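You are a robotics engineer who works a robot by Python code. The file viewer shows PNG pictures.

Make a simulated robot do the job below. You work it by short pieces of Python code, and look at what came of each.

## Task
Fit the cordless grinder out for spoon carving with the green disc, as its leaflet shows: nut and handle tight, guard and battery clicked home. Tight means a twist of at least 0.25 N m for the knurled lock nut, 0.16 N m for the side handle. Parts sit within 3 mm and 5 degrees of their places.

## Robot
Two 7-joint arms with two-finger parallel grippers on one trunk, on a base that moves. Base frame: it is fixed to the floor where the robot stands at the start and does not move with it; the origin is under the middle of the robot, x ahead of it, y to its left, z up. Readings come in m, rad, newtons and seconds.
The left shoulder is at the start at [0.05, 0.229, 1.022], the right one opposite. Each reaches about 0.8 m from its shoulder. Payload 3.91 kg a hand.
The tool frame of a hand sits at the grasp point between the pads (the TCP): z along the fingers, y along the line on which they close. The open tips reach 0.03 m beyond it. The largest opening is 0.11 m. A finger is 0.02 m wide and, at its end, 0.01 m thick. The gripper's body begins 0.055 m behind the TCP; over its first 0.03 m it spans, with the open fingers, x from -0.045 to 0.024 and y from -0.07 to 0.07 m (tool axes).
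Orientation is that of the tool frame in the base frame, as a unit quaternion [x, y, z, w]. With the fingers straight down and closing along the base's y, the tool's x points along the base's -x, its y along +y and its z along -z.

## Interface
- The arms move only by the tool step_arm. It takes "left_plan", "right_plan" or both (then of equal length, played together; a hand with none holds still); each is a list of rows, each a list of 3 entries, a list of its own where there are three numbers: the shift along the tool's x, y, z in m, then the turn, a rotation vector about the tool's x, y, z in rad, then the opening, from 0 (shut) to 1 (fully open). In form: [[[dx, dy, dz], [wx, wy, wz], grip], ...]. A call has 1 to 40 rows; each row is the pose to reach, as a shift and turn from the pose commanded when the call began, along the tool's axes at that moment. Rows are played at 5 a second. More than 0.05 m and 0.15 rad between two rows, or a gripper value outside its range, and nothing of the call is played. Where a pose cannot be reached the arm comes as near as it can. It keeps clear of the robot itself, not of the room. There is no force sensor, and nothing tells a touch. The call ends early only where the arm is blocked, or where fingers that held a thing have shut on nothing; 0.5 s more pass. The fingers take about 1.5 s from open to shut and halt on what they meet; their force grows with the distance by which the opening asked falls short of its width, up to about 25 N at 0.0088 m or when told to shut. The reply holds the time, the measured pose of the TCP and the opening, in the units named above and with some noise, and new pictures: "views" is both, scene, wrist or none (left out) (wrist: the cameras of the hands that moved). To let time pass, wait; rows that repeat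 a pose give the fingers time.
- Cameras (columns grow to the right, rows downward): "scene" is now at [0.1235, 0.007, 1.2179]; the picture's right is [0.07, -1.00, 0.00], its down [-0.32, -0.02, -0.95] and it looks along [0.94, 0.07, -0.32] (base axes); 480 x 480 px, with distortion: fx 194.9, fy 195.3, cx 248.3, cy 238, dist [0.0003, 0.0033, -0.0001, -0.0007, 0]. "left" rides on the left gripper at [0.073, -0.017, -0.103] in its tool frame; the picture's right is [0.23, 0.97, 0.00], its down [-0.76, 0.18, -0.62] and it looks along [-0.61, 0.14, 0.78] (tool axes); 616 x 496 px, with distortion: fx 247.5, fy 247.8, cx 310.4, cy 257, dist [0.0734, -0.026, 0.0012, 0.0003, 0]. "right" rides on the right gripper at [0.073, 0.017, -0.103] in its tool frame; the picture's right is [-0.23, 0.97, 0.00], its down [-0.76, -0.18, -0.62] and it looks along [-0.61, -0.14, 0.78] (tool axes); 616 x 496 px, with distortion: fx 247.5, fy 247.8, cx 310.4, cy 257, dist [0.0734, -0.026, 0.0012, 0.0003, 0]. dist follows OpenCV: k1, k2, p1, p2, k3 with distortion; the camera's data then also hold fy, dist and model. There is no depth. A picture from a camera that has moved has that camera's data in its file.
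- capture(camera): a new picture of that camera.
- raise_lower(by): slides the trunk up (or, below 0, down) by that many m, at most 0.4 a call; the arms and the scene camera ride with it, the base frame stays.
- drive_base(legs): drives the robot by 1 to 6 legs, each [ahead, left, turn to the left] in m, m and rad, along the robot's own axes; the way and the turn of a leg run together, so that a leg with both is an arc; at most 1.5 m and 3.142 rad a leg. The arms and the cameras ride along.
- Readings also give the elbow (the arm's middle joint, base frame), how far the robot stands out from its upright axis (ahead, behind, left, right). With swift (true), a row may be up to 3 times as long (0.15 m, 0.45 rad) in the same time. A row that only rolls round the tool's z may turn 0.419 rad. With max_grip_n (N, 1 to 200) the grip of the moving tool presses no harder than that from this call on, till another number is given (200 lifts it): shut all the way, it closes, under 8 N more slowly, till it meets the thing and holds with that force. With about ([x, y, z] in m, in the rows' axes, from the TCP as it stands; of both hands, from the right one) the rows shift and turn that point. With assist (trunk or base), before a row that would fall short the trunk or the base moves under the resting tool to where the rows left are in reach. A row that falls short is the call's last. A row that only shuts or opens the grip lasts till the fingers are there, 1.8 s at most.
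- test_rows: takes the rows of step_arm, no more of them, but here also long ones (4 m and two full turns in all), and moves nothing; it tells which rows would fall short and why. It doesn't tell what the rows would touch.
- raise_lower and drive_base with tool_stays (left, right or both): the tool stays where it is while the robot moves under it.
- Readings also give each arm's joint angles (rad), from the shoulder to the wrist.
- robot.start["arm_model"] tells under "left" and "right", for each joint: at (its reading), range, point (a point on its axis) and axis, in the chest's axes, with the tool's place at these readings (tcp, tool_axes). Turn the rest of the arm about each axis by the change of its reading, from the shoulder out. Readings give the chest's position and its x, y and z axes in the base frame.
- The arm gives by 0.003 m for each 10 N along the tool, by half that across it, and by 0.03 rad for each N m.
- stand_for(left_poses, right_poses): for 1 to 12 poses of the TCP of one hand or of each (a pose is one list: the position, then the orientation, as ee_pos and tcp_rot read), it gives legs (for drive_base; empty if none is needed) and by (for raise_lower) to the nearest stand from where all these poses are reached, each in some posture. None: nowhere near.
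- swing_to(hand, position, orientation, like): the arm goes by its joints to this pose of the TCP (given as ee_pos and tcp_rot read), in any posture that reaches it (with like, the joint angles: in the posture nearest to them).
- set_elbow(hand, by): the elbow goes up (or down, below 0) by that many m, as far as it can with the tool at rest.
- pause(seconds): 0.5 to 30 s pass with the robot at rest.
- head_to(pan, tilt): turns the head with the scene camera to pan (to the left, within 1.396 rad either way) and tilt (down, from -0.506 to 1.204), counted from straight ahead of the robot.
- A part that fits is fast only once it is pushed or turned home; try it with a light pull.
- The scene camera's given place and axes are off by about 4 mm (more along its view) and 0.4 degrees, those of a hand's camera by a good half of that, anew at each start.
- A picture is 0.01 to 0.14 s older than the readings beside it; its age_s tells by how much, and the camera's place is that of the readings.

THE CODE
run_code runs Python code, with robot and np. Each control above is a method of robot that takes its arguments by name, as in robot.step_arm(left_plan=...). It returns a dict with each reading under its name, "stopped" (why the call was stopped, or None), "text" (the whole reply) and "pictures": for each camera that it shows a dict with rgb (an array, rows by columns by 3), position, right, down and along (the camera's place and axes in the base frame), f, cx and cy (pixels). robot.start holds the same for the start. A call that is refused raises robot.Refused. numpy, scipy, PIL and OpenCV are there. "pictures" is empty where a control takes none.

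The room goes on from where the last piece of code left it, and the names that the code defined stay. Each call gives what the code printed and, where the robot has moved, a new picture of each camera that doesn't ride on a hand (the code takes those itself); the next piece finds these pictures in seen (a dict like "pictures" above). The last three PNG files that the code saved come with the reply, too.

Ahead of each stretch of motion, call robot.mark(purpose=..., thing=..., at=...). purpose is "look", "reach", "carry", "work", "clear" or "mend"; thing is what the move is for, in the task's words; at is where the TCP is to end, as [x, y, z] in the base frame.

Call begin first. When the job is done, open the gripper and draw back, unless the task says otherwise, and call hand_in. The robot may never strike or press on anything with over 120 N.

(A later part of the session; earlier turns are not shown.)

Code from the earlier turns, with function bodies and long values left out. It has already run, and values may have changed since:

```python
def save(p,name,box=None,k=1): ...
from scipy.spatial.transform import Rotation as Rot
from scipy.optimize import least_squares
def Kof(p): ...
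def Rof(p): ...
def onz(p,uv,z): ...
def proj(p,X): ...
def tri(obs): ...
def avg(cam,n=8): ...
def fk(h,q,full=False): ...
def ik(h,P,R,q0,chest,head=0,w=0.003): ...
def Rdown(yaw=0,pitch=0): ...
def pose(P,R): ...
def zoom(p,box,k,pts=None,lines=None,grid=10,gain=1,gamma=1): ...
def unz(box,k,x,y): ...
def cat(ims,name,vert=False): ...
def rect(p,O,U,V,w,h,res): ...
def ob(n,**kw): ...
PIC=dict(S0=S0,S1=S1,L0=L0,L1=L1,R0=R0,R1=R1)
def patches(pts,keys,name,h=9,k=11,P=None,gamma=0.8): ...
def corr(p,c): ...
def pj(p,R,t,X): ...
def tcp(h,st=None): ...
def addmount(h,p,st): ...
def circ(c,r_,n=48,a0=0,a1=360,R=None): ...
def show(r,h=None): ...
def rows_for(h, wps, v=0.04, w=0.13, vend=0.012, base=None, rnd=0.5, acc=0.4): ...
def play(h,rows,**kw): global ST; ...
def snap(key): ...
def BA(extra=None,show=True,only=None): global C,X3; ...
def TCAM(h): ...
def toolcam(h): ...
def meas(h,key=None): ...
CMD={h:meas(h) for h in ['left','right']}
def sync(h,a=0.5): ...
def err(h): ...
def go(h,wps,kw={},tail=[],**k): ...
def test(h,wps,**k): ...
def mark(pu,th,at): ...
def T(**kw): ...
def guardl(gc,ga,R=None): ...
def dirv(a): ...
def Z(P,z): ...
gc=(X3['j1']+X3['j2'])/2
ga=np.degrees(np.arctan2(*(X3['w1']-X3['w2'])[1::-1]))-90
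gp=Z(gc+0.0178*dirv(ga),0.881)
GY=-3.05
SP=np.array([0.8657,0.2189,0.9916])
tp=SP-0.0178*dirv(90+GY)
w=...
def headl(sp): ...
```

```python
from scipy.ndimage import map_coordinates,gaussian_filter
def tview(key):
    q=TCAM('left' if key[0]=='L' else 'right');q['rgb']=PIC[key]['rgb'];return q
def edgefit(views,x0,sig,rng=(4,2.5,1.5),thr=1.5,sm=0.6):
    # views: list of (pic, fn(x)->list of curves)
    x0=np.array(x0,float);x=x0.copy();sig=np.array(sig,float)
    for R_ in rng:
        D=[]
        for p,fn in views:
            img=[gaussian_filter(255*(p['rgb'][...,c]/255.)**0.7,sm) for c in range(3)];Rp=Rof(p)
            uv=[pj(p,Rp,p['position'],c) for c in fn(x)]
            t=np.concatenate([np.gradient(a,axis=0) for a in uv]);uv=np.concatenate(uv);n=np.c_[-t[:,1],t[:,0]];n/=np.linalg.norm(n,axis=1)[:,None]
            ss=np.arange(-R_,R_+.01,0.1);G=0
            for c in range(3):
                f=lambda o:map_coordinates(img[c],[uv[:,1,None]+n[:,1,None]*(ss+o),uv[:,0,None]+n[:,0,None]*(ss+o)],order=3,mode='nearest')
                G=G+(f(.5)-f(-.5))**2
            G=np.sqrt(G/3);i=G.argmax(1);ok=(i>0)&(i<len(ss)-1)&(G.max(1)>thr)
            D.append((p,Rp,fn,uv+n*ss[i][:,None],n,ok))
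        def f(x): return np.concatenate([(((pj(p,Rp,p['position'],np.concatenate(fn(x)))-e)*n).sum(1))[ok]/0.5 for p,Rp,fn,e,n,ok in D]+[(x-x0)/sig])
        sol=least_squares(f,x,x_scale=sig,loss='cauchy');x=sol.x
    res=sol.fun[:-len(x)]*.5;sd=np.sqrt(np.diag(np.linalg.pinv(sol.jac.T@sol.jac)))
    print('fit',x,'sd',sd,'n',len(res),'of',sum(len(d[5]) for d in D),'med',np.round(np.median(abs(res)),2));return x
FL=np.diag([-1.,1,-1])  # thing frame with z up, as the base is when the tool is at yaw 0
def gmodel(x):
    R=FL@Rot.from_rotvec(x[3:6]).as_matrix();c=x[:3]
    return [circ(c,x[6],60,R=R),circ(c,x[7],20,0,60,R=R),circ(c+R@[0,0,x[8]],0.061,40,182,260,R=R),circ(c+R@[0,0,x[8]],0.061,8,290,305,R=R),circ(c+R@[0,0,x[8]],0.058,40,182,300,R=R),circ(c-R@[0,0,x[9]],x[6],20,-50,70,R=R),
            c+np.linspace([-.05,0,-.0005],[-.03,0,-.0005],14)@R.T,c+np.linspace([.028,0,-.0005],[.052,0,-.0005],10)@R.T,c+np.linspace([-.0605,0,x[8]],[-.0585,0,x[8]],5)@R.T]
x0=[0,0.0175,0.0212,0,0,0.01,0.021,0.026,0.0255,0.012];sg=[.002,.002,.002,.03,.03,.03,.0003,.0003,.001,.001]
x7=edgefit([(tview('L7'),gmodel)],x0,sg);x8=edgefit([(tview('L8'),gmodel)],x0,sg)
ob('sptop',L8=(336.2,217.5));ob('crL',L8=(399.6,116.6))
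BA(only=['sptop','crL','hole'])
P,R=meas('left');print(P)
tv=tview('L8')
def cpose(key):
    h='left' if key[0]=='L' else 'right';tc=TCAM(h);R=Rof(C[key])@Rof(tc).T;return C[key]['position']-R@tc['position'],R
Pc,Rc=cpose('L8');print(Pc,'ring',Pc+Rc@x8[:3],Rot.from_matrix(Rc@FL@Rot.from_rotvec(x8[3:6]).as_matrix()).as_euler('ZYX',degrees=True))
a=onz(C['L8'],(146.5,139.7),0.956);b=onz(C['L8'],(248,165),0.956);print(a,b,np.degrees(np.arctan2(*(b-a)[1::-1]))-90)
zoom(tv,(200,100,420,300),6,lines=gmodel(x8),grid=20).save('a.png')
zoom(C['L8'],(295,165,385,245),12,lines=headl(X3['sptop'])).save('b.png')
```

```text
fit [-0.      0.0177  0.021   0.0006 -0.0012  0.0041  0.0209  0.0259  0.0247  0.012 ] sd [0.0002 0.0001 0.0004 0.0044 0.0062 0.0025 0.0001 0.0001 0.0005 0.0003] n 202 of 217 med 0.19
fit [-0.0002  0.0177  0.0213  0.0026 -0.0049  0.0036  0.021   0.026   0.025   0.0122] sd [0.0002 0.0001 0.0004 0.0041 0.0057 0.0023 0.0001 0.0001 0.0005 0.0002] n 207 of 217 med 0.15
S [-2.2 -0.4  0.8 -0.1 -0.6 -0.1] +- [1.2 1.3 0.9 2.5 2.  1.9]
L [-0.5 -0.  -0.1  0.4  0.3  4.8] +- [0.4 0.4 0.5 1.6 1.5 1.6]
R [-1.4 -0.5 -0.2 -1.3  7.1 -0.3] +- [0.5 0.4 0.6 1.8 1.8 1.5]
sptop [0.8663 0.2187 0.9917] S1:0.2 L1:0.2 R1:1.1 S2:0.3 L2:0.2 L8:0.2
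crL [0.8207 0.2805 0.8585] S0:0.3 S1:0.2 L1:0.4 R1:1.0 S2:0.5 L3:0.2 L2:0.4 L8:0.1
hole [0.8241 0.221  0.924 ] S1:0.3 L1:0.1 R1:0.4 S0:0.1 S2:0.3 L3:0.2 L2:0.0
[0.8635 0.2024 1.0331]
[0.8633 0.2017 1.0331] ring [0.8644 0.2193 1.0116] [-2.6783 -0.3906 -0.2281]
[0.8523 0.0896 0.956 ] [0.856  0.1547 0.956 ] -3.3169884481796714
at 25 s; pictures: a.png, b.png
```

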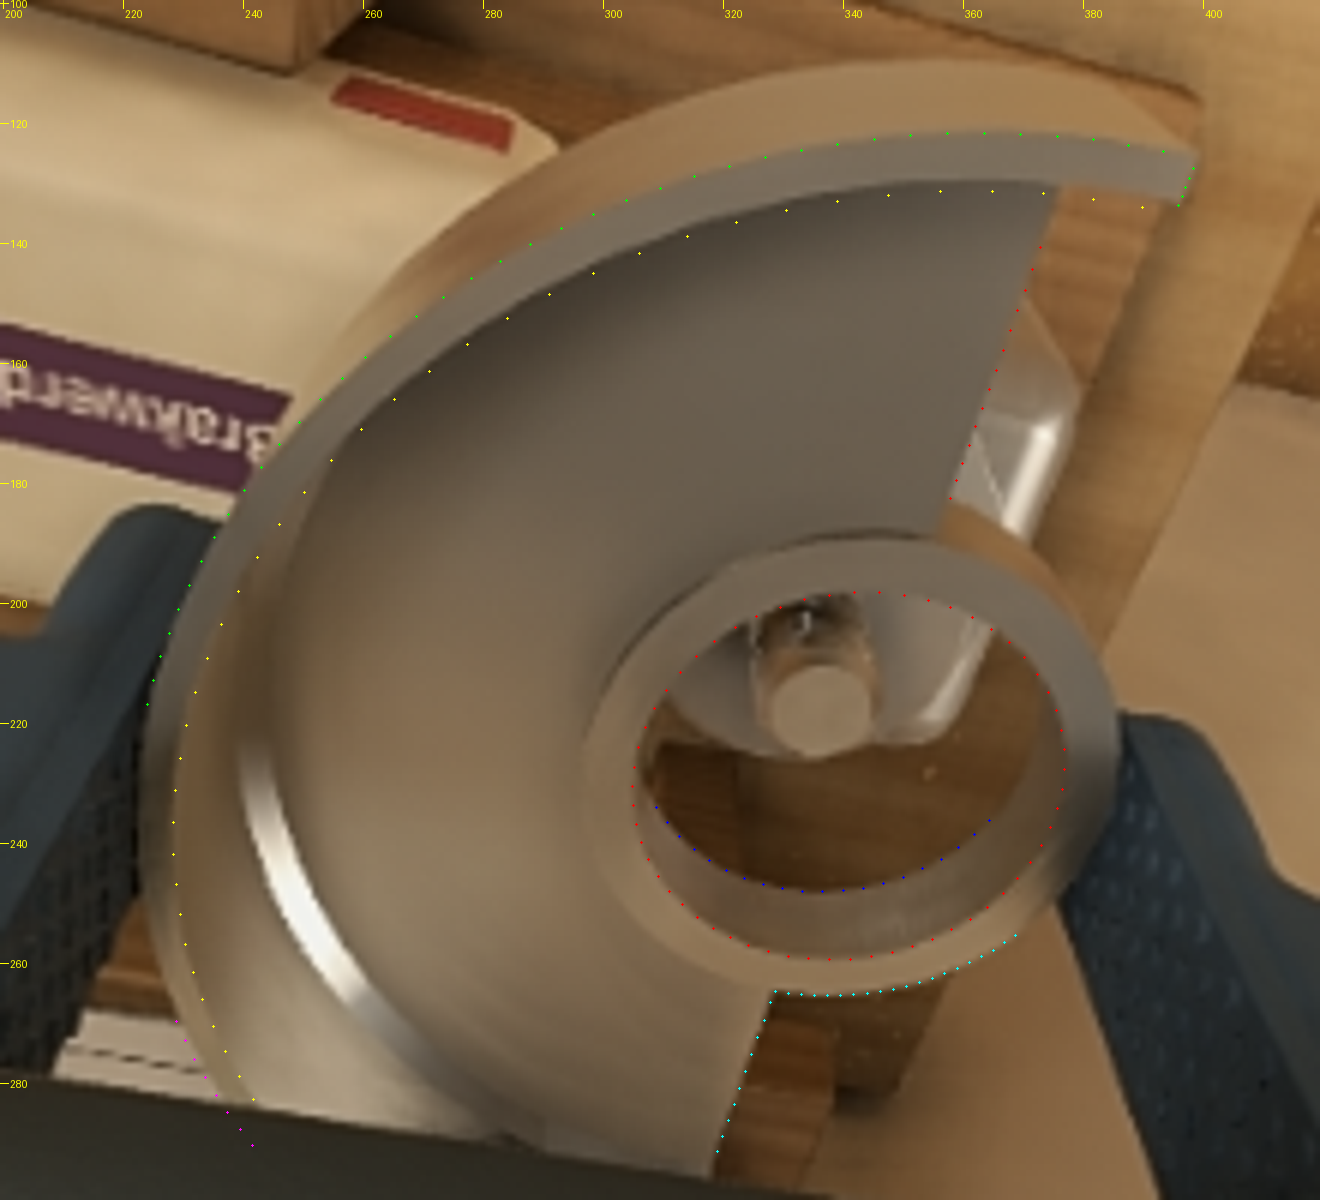

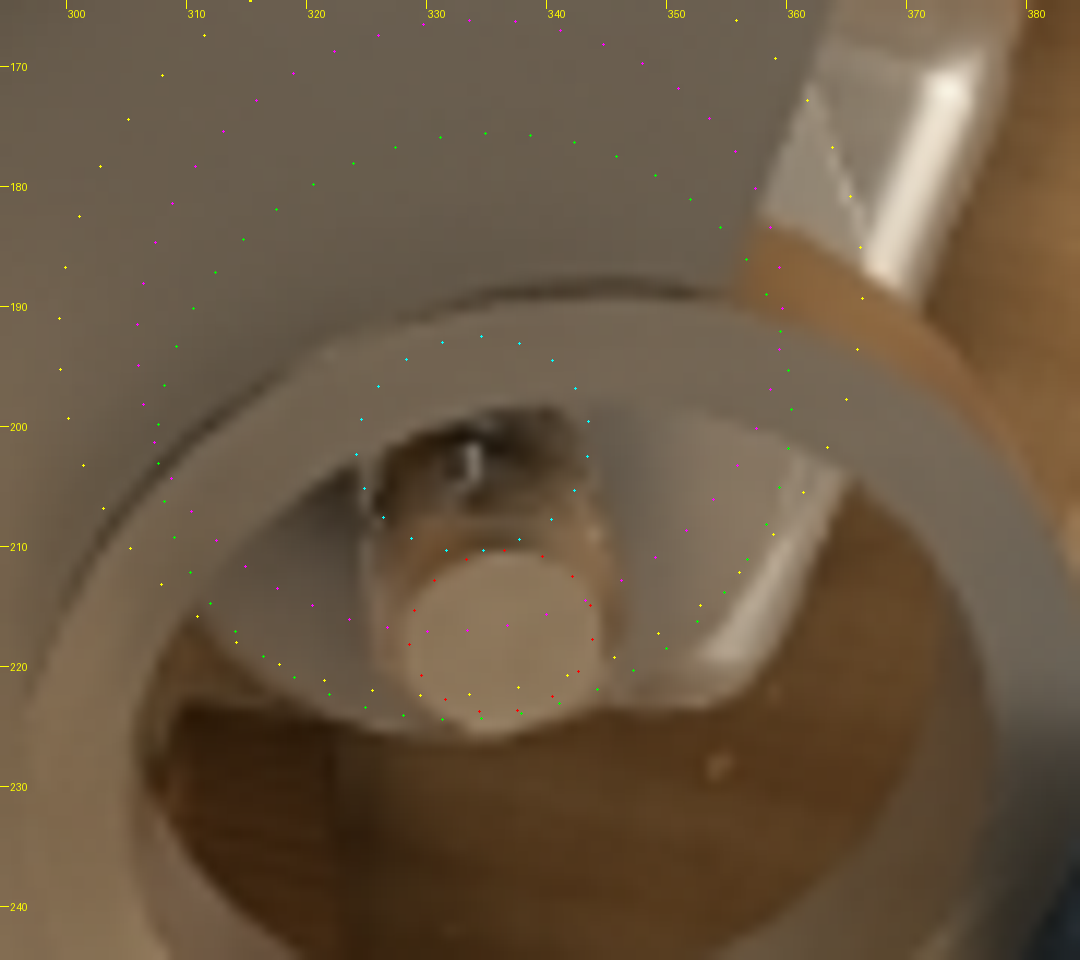

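```python
def rel(h,d=(0,0,0),rv=(0,0,0),g=None):
    P,R=CMD[h];return (P+np.array(d),Rot.from_rotvec(np.radians(rv)).as_matrix()@R,g)
mark('carry','guard',Z(tp,0.99))
r=go('left',[rel('left',[0.0019,-0.0006,-0.026],[0.2,0.3,-0.4])],v=0.012)
snap('L9')
x9=edgefit([(tview('L9'),gmodel)],x0,sg)
Pc,Rc=cpose('L9');print(Pc,'ring',Pc+Rc@x9[:3])
zoom(C['L9'],(285,175,400,285),10,lines=headl(X3['sptop'])).save('b.png')
```

```text
stopped: None t 26.4 chest [0.3595, 0.1269, 1.1729]
left [0.8636 0.2029 1.0061] ypr [-3.21  0.45 -0.36] open 0.0864 q [1.838, 0.379, -1.881, 1.475, -1.292, 1.393, -2.155] elb [0.7005, 0.448, 1.2414]
  meas-cmd mm [-3.3  1.7 -2.8] mrad [-9.   2.5  4. ]
fit [-0.0001  0.0177  0.0213  0.0008 -0.0052  0.0031  0.0209  0.0261  0.0249  0.0122] sd [0.0002 0.0001 0.0004 0.0043 0.0061 0.0024 0.0001 0.0001 0.0005 0.0003] n 203 of 217 med 0.19
[0.8632 0.2015 1.0064] ring [0.8642 0.2191 0.985 ]
at 26 s; pictures: scene, b.png
```

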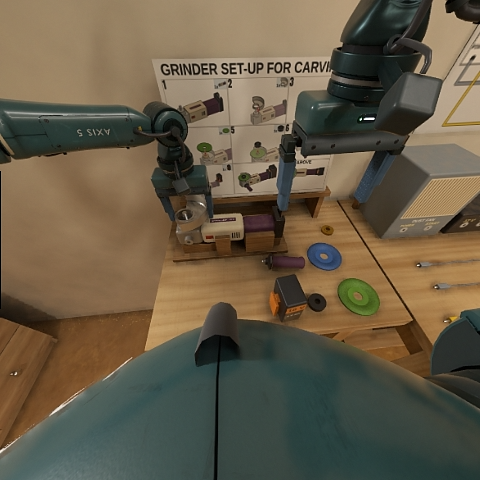

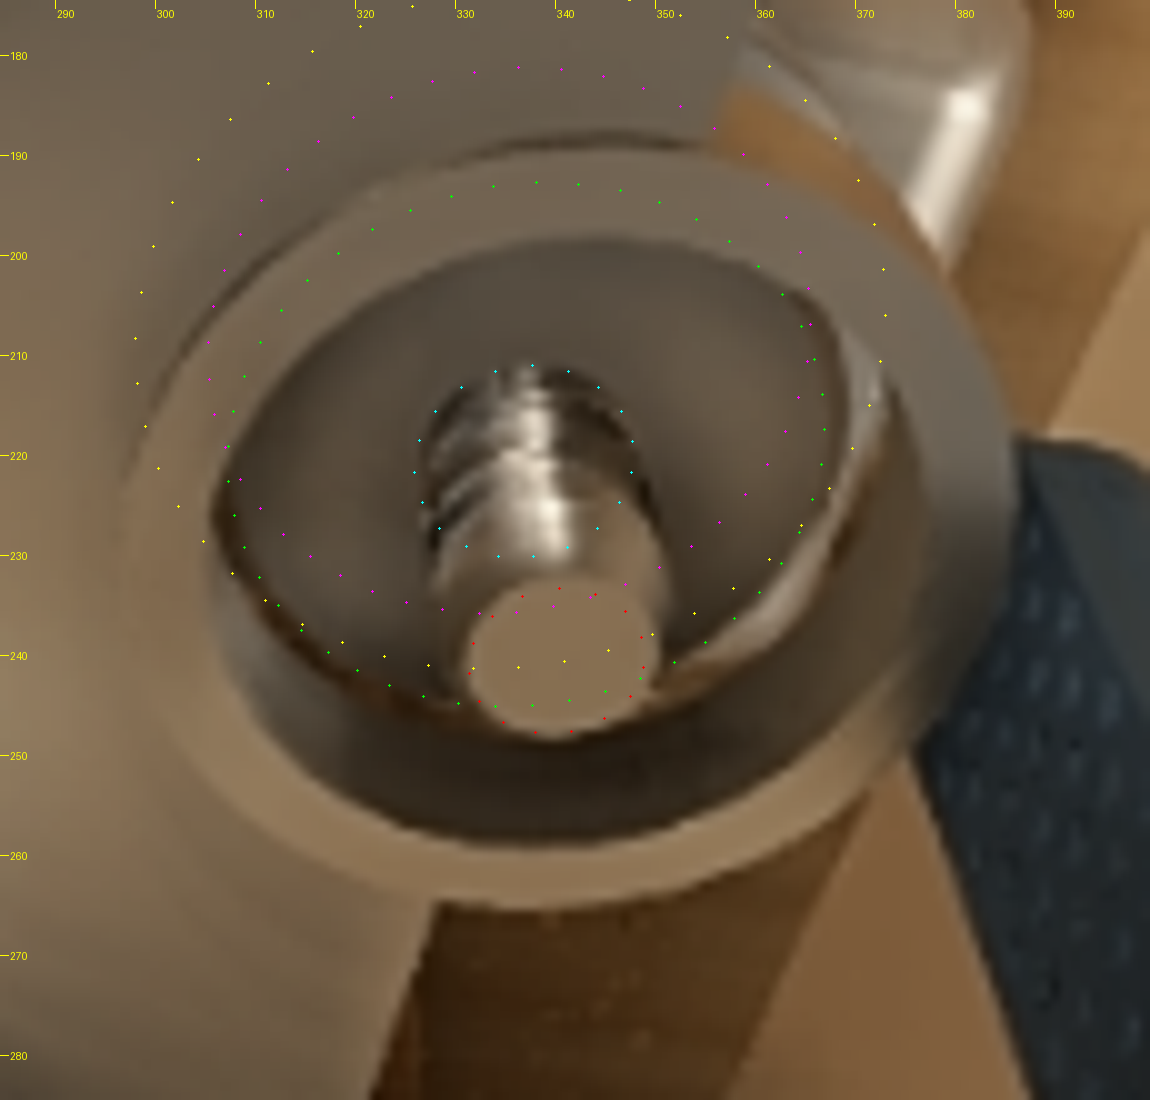

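```python
def spfit(key,rad=0.0056,g=None):
    g=X3['sptop'] if g is None else g
    x=edgefit([(C[key],lambda x:[circ([x[0],x[1],X3['sptop'][2]],x[2],40)])],[g[0],g[1],rad],[.003,.003,.0002],thr=0.8)
    return Z(x,X3['sptop'][2])
ob('sptop',L8=proj(C['L8'],spfit('L8'))[0],L9=proj(C['L9'],spfit('L9'))[0])
r=go('left',[rel('left',[0.0021,-0.0003,-0.0015])],v=0.012)
snap('L10')
Pc,Rc=cpose('L10');sp=spfit('L10');print(Pc,'ring',Pc+Rc@x9[:3],'off',sp-(Pc+Rc@x9[:3]))
zoom(C['L10'],(285,175,400,285),10,lines=headl(sp)).save('b.png')
```

```text
fit [0.867  0.219  0.0056] sd [0.0001 0.0001 0.0001] n 40 of 40 med 0.15
fit [0.866  0.219  0.0056] sd [0.0001 0.0001 0.0001] n 38 of 40 med 0.08
stopped: None t 27.0 chest [0.3595, 0.1269, 1.1729]
left [0.8655 0.2024 1.0055] ypr [-3.21  0.45 -0.36] open 0.0864 q [1.834, 0.375, -1.881, 1.464, -1.292, 1.391, -2.161] elb [0.7035, 0.4484, 1.2418]
  meas-cmd mm [-3.1  1.4 -2. ] mrad [-8.6  1.5  3. ]
fit [0.8671 0.2188 0.0056] sd [0.0001 0.0001 0.0001] n 38 of 40 med 0.14
[0.866  0.2009 1.0056] ring [0.8671 0.2185 0.9843] off [0.     0.0003 0.0074]
at 27 s; pictures: scene, b.png
```

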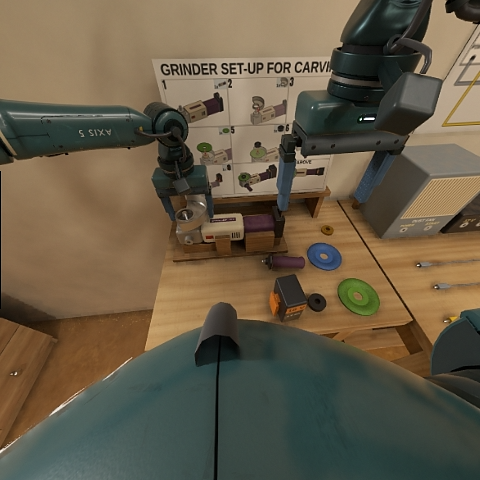

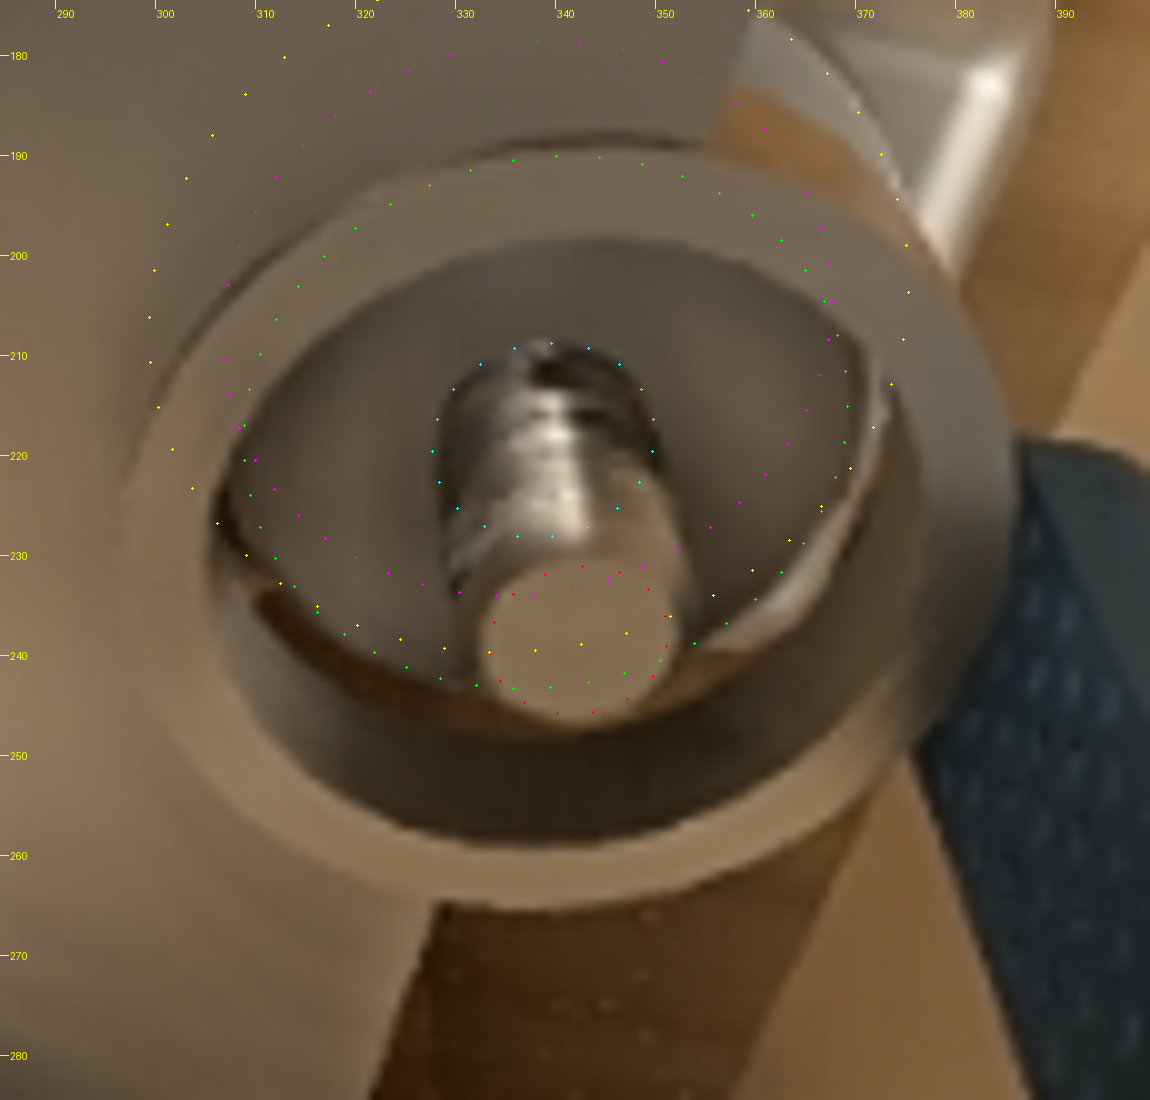

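```python
mark('work','guard',[0.8655,0.2015,0.988])
r=go('left',[rel('left',[0,0.0002,-0.017])],v=0.004,vend=0.004,kw=dict(max_grip_n=22))
def gchk(key):
    snap(key);x=edgefit([(tview(key),gmodel)],x9,sg)
    Pc,Rc=cpose(key);sp=spfit(key);print(Pc,'ring',Pc+Rc@x[:3],'off',sp-(Pc+Rc@x[:3]),Rot.from_matrix(Rc@FL@Rot.from_rotvec(x[3:6]).as_matrix()).as_euler('ZYX',degrees=True))
    zoom(C[key],(285,165,400,285),9,lines=headl(sp)).save('b.png')
gchk('L11')
snap('S11');snap('R11')
cat([zoom(C['S11'],(165,190,225,250),11),zoom(C['R11'],(450,175,550,275),6.6)],'a.png')
```

```text
stopped: None t 28.4 chest [0.3593, 0.1277, 1.1729]
left [0.8661 0.2032 0.9911] ypr [-3.21  0.45 -0.24] open 0.0864 q [1.808, 0.372, -1.894, 1.461, -1.312, 1.37, -2.159] elb [0.698, 0.4492, 1.2334]
  meas-cmd mm [-1.7  2.4 -0.1] mrad [-6.5  2.6  4.2]
fit [-0.0002  0.0177  0.0214 -0.0021 -0.0069  0.0021  0.0209  0.0261  0.0248  0.0122] sd [0.0002 0.0001 0.0004 0.0048 0.0062 0.0023 0.0001 0.0001 0.0005 0.0005] n 189 of 217 med 0.19
fit [0.8672 0.2199 0.0061] sd [0.0001 0.0001 0.0001] n 27 of 40 med 0.36
[0.8681 0.2024 0.9897] ring [0.8691 0.2201 0.9683] off [-0.0019 -0.0002  0.0234] [-3.0934  0.031  -0.276 ]
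at 28 s; pictures: scene, b.png, a.png
```

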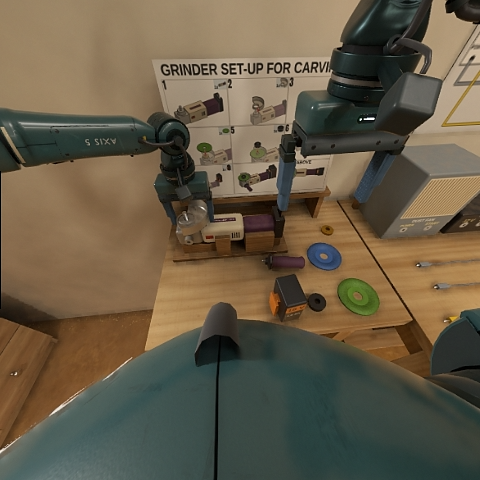

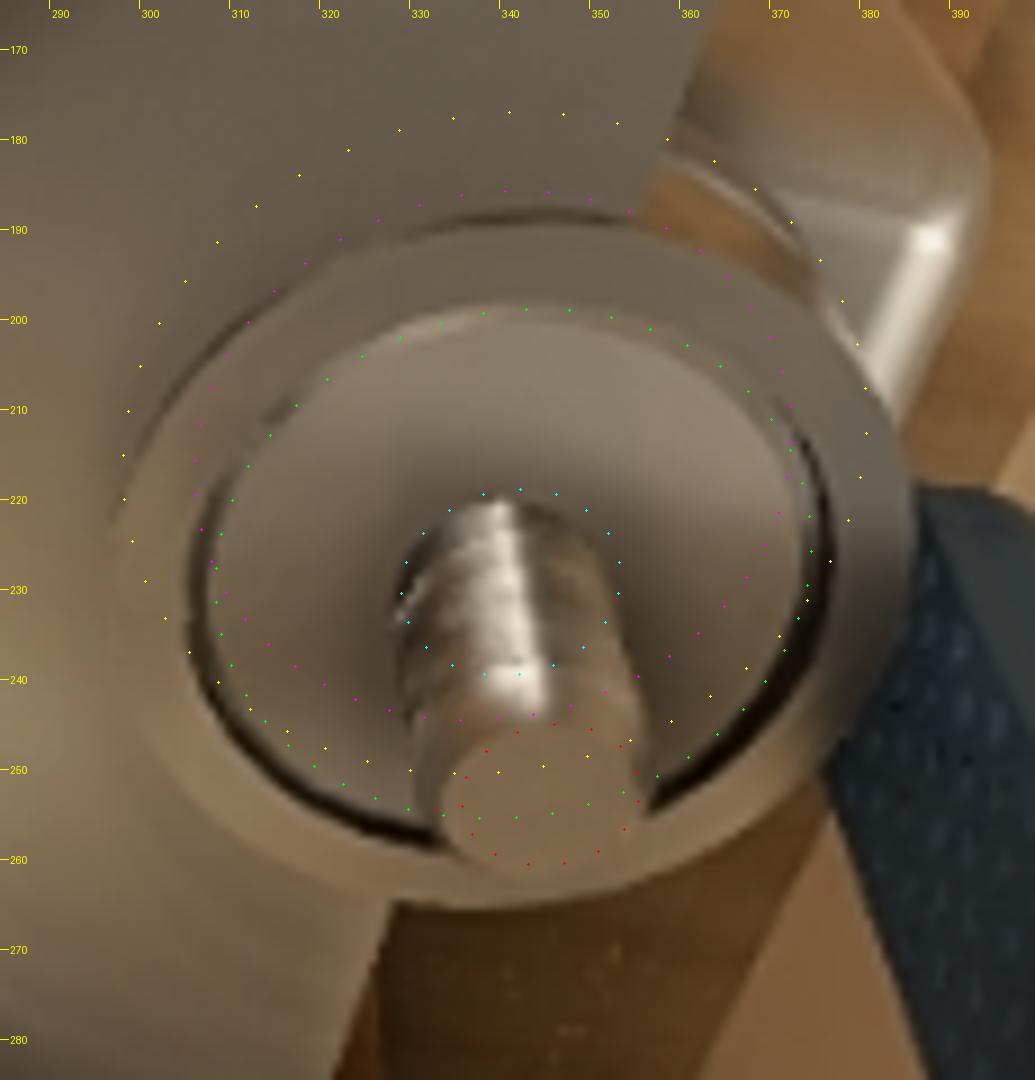

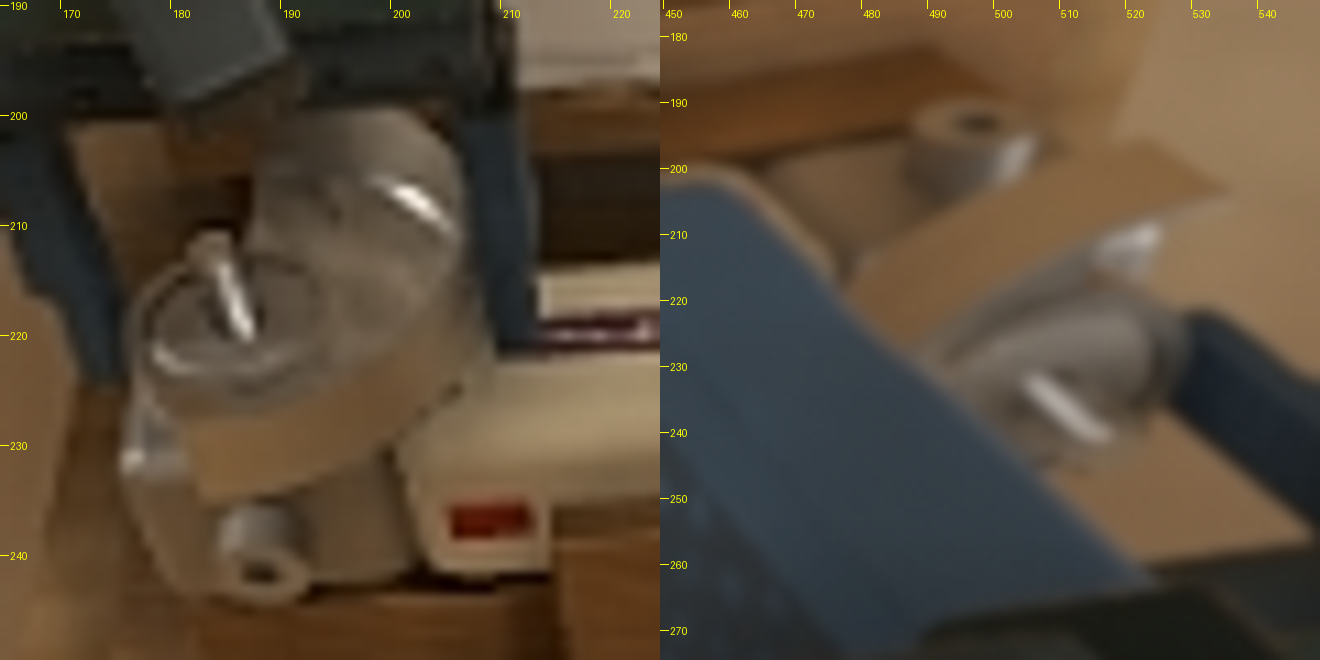

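```python
def gdepth(key):
    tv=tview(key);x=edgefit([(tv,gmodel)],x9,sg);R=FL@Rot.from_rotvec(x9[3:6]).as_matrix()
    best=[]
    for d0 in (0.0225,0.0255):
        best.append(edgefit([(tv,lambda y:[circ(x[:3]+R@[0,y[1],y[0]],0.0056,40,R=R)])],[d0,0],[.003,.0005],thr=0.5))
    return zoom(tv,(285,165,400,285),6,lines=[circ(x[:3]+R@[0,y[1],y[0]],0.0056,20,R=R) for y in best])
i1=gdepth('L11')
r=go('left',[rel('left',[0,0,-0.007])],v=0.002,vend=0.003,kw=dict(max_grip_n=200))
snap('L12');cat([i1,gdepth('L12')],'a.png')
```

```text
fit [-0.0002  0.0177  0.0214 -0.0021 -0.0069  0.0021  0.0209  0.0261  0.0248  0.0122] sd [0.0002 0.0001 0.0004 0.0048 0.0062 0.0023 0.0001 0.0001 0.0005 0.0005] n 189 of 217 med 0.19
fit [ 0.0214 -0.0001] sd [0.0002 0.0001] n 31 of 40 med 0.17
fit [0.0238 0.0003] sd [0.0002 0.0002] n 22 of 40 med 0.56
stopped: None t 29.5 chest [0.3594, 0.1275, 1.1739]
left [0.8653 0.2019 0.9887] ypr [-3.09 -0.11  0.12] open 0.0863 q [1.817, 0.367, -1.913, 1.468, -1.312, 1.353, -2.152] elb [0.6983, 0.4444, 1.2369]
  meas-cmd mm [-3.5  1.   5.2] mrad [-1.3 -7.3  4.6]
fit [-0.0003  0.0176  0.0208 -0.0078 -0.0094  0.0006  0.0206  0.0257  0.0241  0.0108] sd [0.0003 0.0001 0.0004 0.0059 0.0073 0.0024 0.0001 0.0002 0.0006 0.0005] n 194 of 217 med 0.21
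fit [0.0235 0.0004] sd [0.0001 0.0001] n 36 of 40 med 0.2
fit [0.0235 0.0004] sd [0.0001 0.0001] n 35 of 40 med 0.2
at 30 s; pictures: scene, a.png
```

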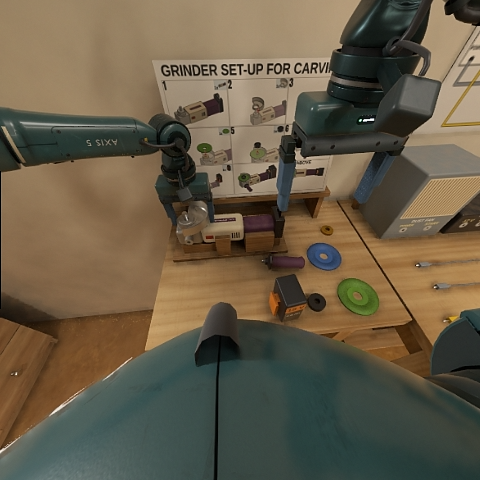

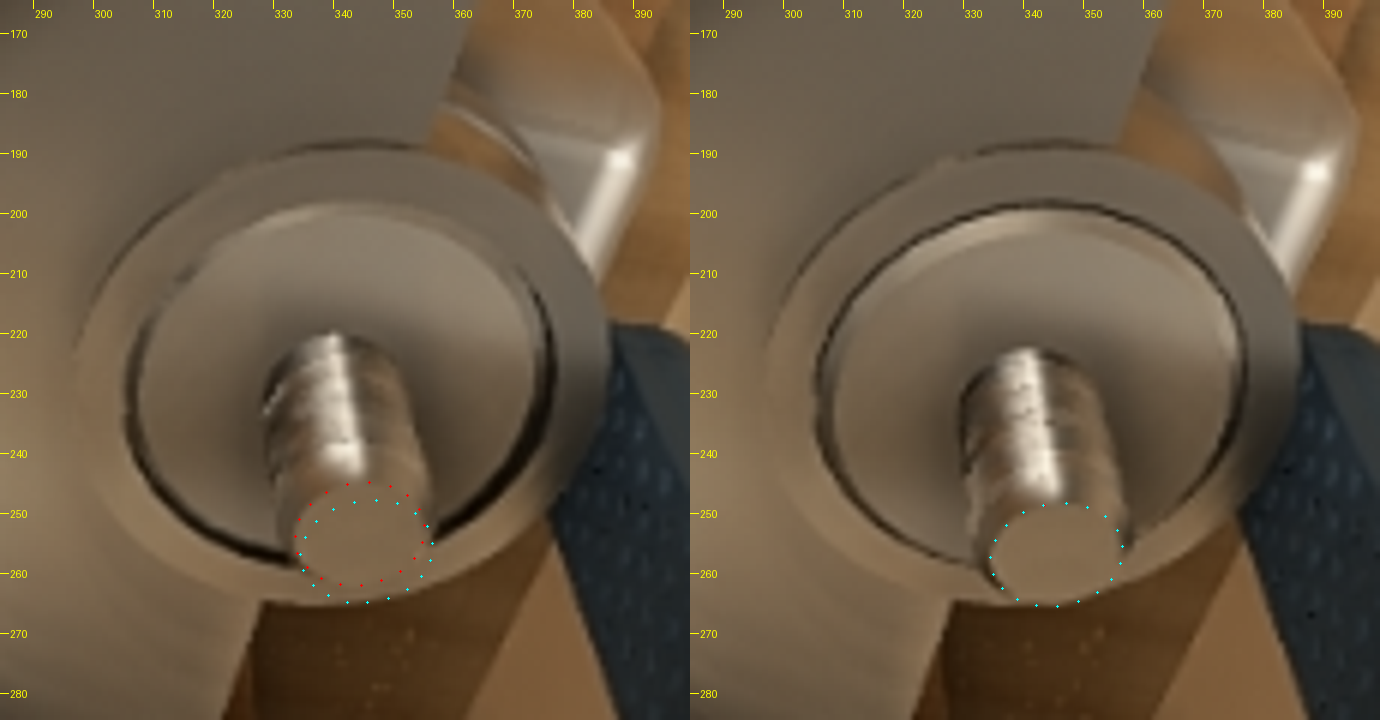

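```python
mark('work','guard',[0.8655,0.2015,0.990])
r=go('left',[rel('left',[-0.001,0,0.0102])],v=0.003,vend=0.003)
snap('L13');cat([gdepth('L12'),gdepth('L13')],'a.png')
```

```text
stopped: None t 30.8 chest [0.3599, 0.1286, 1.1728]
left [0.8653 0.2019 0.9887] ypr [-3.09 -0.11  0.12] open 0.0863 q [1.82, 0.37, -1.911, 1.477, -1.314, 1.353, -2.147] elb [0.7021, 0.4471, 1.2385]
  meas-cmd mm [-2.5  1.  -5. ] mrad [-1.4 -7.3  4.5]
fit [-0.0003  0.0176  0.0208 -0.0078 -0.0094  0.0006  0.0206  0.0257  0.0241  0.0108] sd [0.0003 0.0001 0.0004 0.0059 0.0073 0.0024 0.0001 0.0002 0.0006 0.0005] n 194 of 217 med 0.21
fit [0.0235 0.0004] sd [0.0001 0.0001] n 36 of 40 med 0.2
fit [0.0235 0.0004] sd [0.0001 0.0001] n 35 of 40 med 0.2
fit [-0.0004  0.0176  0.0209 -0.0061 -0.0108 -0.0001  0.0206  0.0256  0.0243  0.0119] sd [0.0002 0.0001 0.0004 0.0058 0.0071 0.0024 0.0001 0.0002 0.0006 0.0005] n 191 of 217 med 0.22
fit [0.0235 0.0003] sd [0.0001 0.0001] n 36 of 40 med 0.18
fit [0.0236 0.0003] sd [0.0001 0.0001] n 36 of 40 med 0.18
at 31 s; pictures: scene, a.png
```

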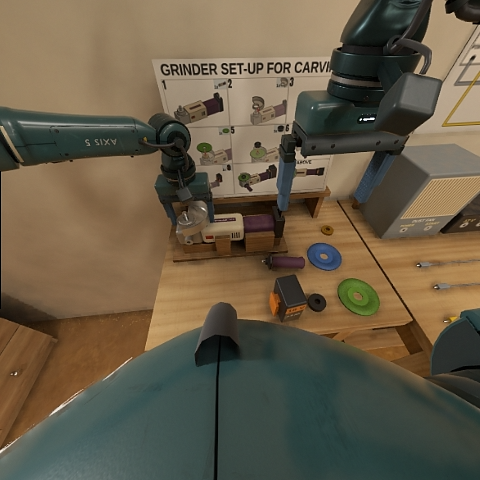

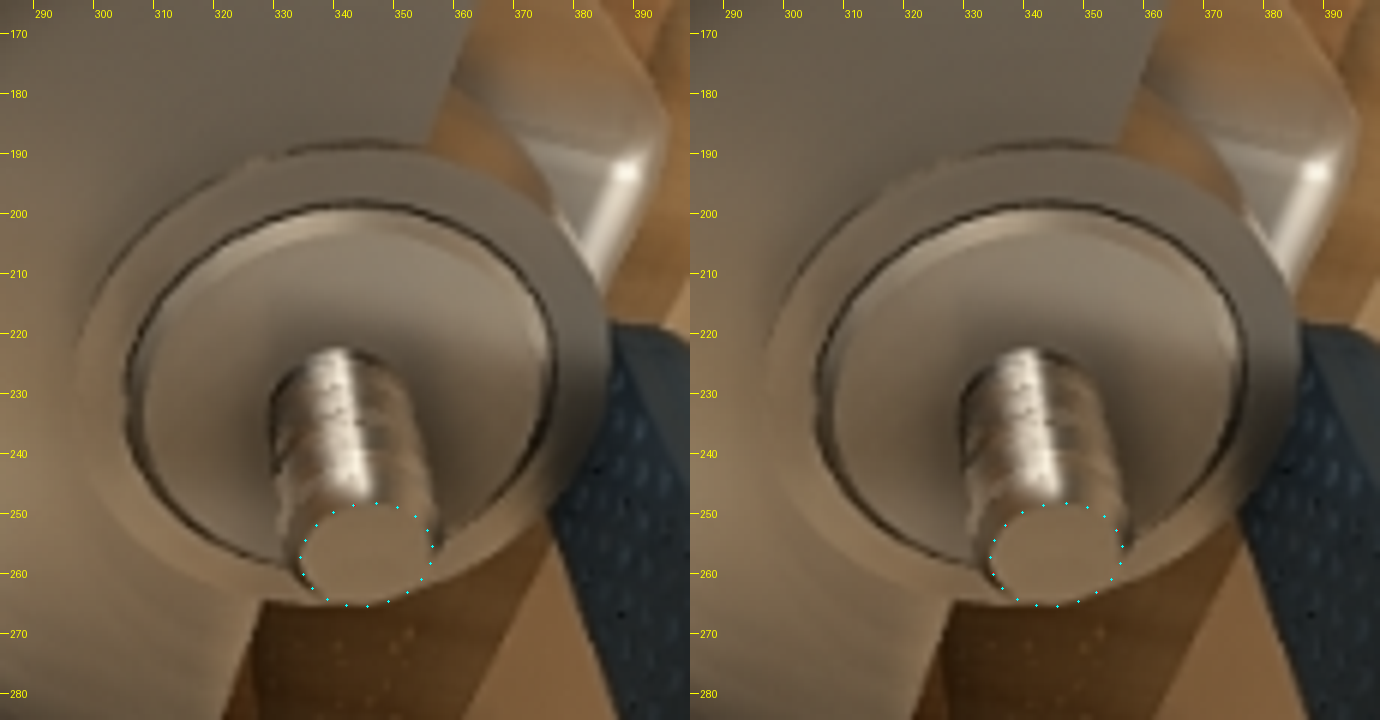

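```python
r=go('left',[rel('left',[0,0,0.002])],v=0.003,vend=0.003)
snap('L14');cat([gdepth('L13'),gdepth('L14')],'a.png')
snap('S14');snap('R14')
d=np.abs(PIC['L14']['rgb'].astype(int)-PIC['L12']['rgb']).astype(float);save(np.clip(d*4,0,255).astype(np.uint8),'b.png')
print('flange');fl=T(R3=(243.5,246.3),S1=(406,332.7),L1=(3.3,120))
```

```text
stopped: None t 31.8 chest [0.3598, 0.1287, 1.1731]
left [0.8662 0.203  0.9939] ypr [-3.09 -0.12 -0.11] open 0.0863 q [1.826, 0.375, -1.904, 1.475, -1.306, 1.36, -2.152] elb [0.6996, 0.4511, 1.241]
  meas-cmd mm [-1.2  2.3 -1.2] mrad [-6.6 -7.7  6.2]
fit [-0.0004  0.0176  0.0209 -0.0061 -0.0108 -0.0001  0.0206  0.0256  0.0243  0.0119] sd [0.0002 0.0001 0.0004 0.0058 0.0071 0.0024 0.0001 0.0002 0.0006 0.0005] n 191 of 217 med 0.22
fit [0.0235 0.0003] sd [0.0001 0.0001] n 36 of 40 med 0.18
fit [0.0236 0.0003] sd [0.0001 0.0001] n 36 of 40 med 0.18
fit [-0.0001  0.0178  0.0214  0.0009 -0.0031  0.0027  0.021   0.0261  0.0249  0.0066] sd [0.0002 0.0001 0.0004 0.0046 0.0057 0.0022 0.0001 0.0001 0.0005 0.0003] n 200 of 217 med 0.2
fit [ 0.0186 -0.0001] sd [0.0002 0.0001] n 37 of 40 med 0.19
fit [0.024  0.0001] sd [0.0002 0.0002] n 22 of 40 med 0.48
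flange
[ 0.8671 -0.2121  0.8596] [0.3, 0.1, 0.2]
at 32 s; pictures: scene, a.png, b.png
```

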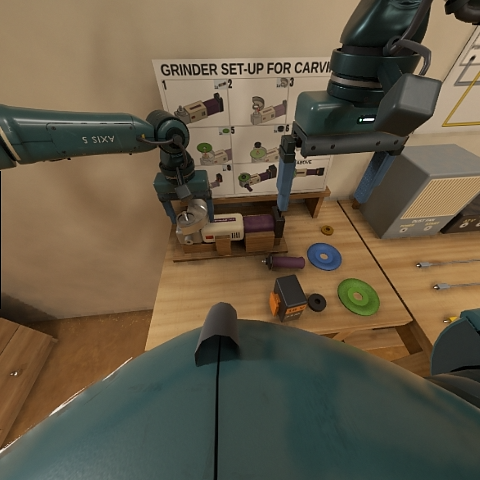

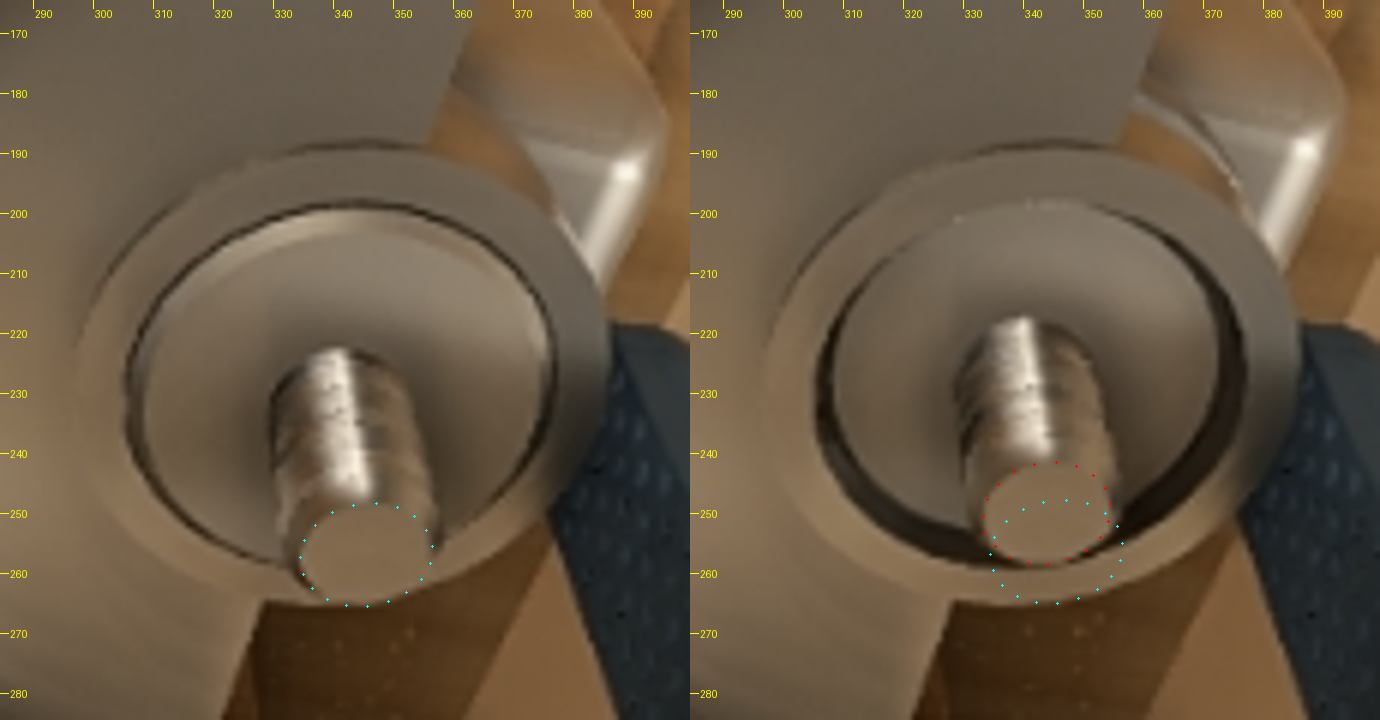

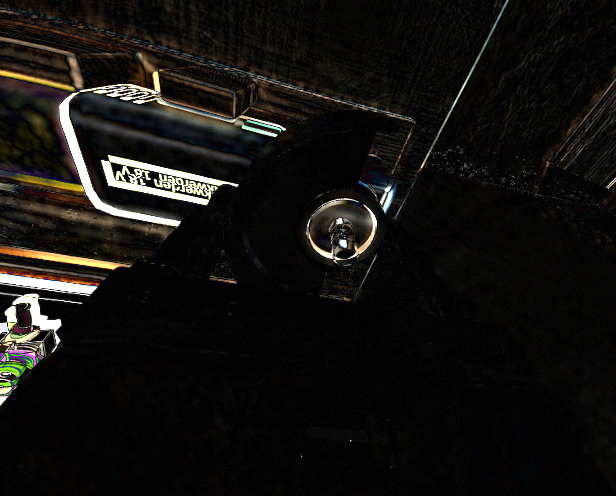

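```python
mark('mend','guard',[0.8655,0.2015,1.009])
r=go('left',[rel('left',[0,-0.0005,0.015])],v=0.006,vend=0.005)
gchk('L15')
```

```text
stopped: None t 33.2 chest [0.3595, 0.1287, 1.173]
left [0.8657 0.2017 1.0078] ypr [-3.09 -0.12 -0.11] open 0.0863 q [1.845, 0.375, -1.888, 1.47, -1.292, 1.386, -2.155] elb [0.6982, 0.4479, 1.2474]
  meas-cmd mm [-2.   1.2 -2.6] mrad [-6.2 -6.5  4.1]
fit [-0.0001  0.0178  0.0212  0.001  -0.0023  0.0025  0.0209  0.026   0.0247  0.0121] sd [0.0002 0.0001 0.0004 0.0041 0.0055 0.0023 0.0001 0.0001 0.0005 0.0002] n 206 of 217 med 0.19
fit [0.8672 0.2186 0.0056] sd [0.0001 0.0001 0.0001] n 37 of 40 med 0.08
[0.8658 0.2003 1.0083] ring [0.867  0.2179 0.987 ] off [0.0003 0.0007 0.0047] [-3.1934 -0.1797 -0.1333]
at 33 s; pictures: scene, b.png
```

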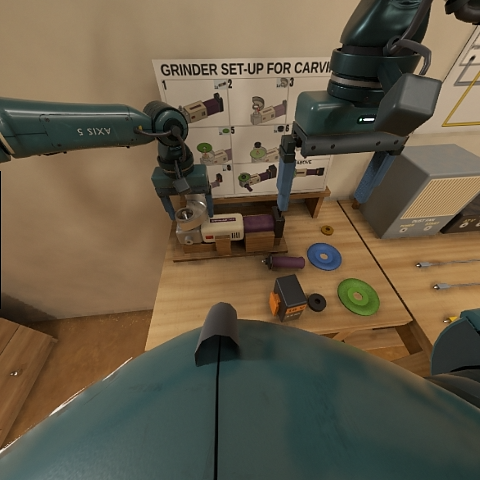

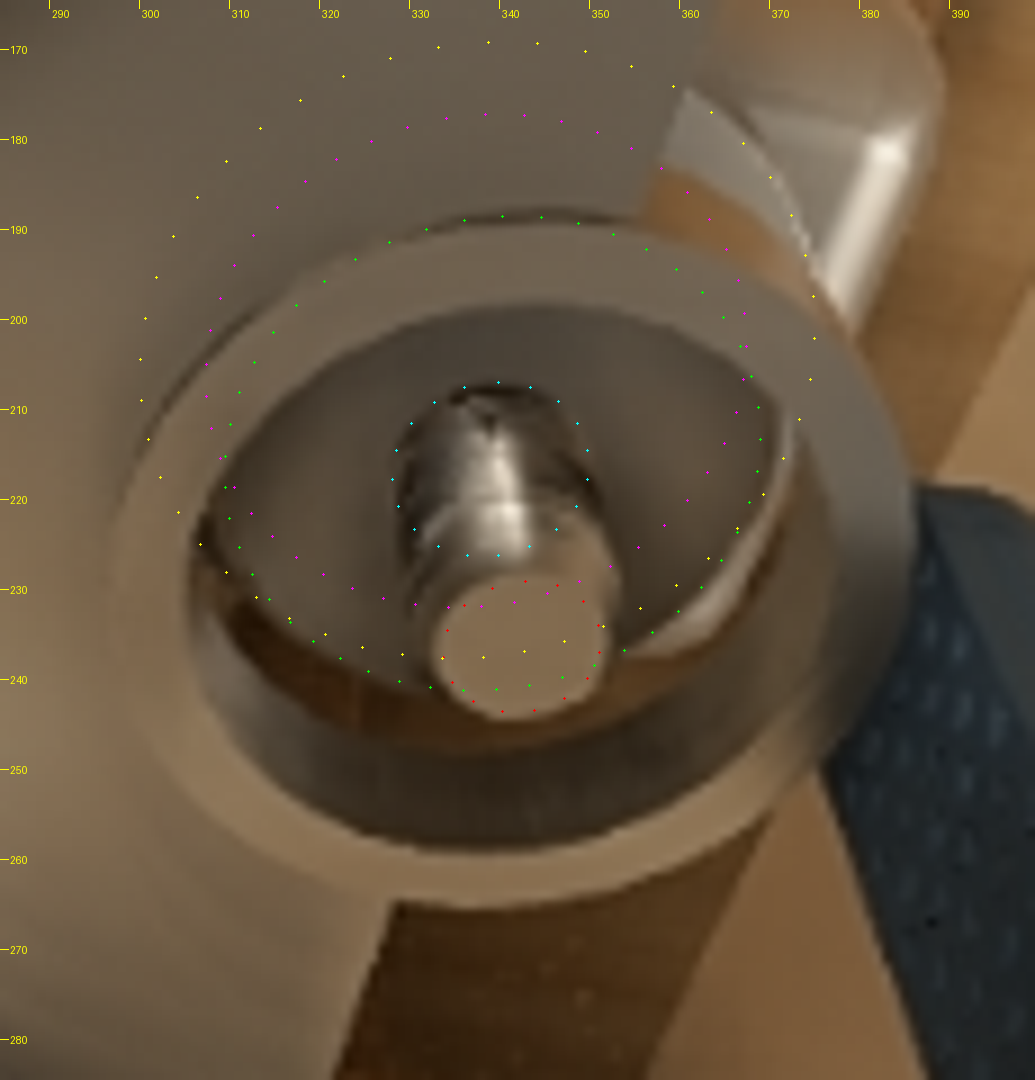

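```python
print(CMD['left'][0])
mark('work','guard',[0.8655,0.2015,0.9885])
r=go('left',[rel('left',[0.0002,0.0005,-0.004]),rel('left',[0,0.0003,0.9825-CMD['left'][0][2]])],v=0.004,vend=0.003)
snap('L16');cat([gdepth('L12'),gdepth('L16')],'a.png')
```

```text
[0.8678 0.1999 1.0107]
stopped: None t 35.2 chest [0.3586, 0.1292, 1.1738]
left [0.8656 0.203  0.9888] ypr [-3.21 -0.11  0.12] open 0.0863 q [1.81, 0.37, -1.904, 1.468, -1.319, 1.36, -2.15] elb [0.7042, 0.4486, 1.2366]
  meas-cmd mm [-1.4  2.5  6.1] mrad [-1.3 -7.1  4.2]
fit [-0.0003  0.0176  0.0208 -0.0078 -0.0094  0.0006  0.0206  0.0257  0.0241  0.0108] sd [0.0003 0.0001 0.0004 0.0059 0.0073 0.0024 0.0001 0.0002 0.0006 0.0005] n 194 of 217 med 0.21
fit [0.0235 0.0004] sd [0.0001 0.0001] n 36 of 40 med 0.2
fit [0.0235 0.0004] sd [0.0001 0.0001] n 35 of 40 med 0.2
fit [-0.0003  0.0176  0.0208 -0.0067 -0.0105  0.0002  0.0206  0.0256  0.0241  0.0124] sd [0.0002 0.0001 0.0004 0.0058 0.0072 0.0024 0.0001 0.0002 0.0006 0.0004] n 194 of 217 med 0.25
fit [0.0236 0.0004] sd [0.0001 0.0001] n 34 of 40 med 0.19
fit [0.0236 0.0004] sd [0.0001 0.0001] n 34 of 40 med 0.18
at 35 s; pictures: scene, a.png
```

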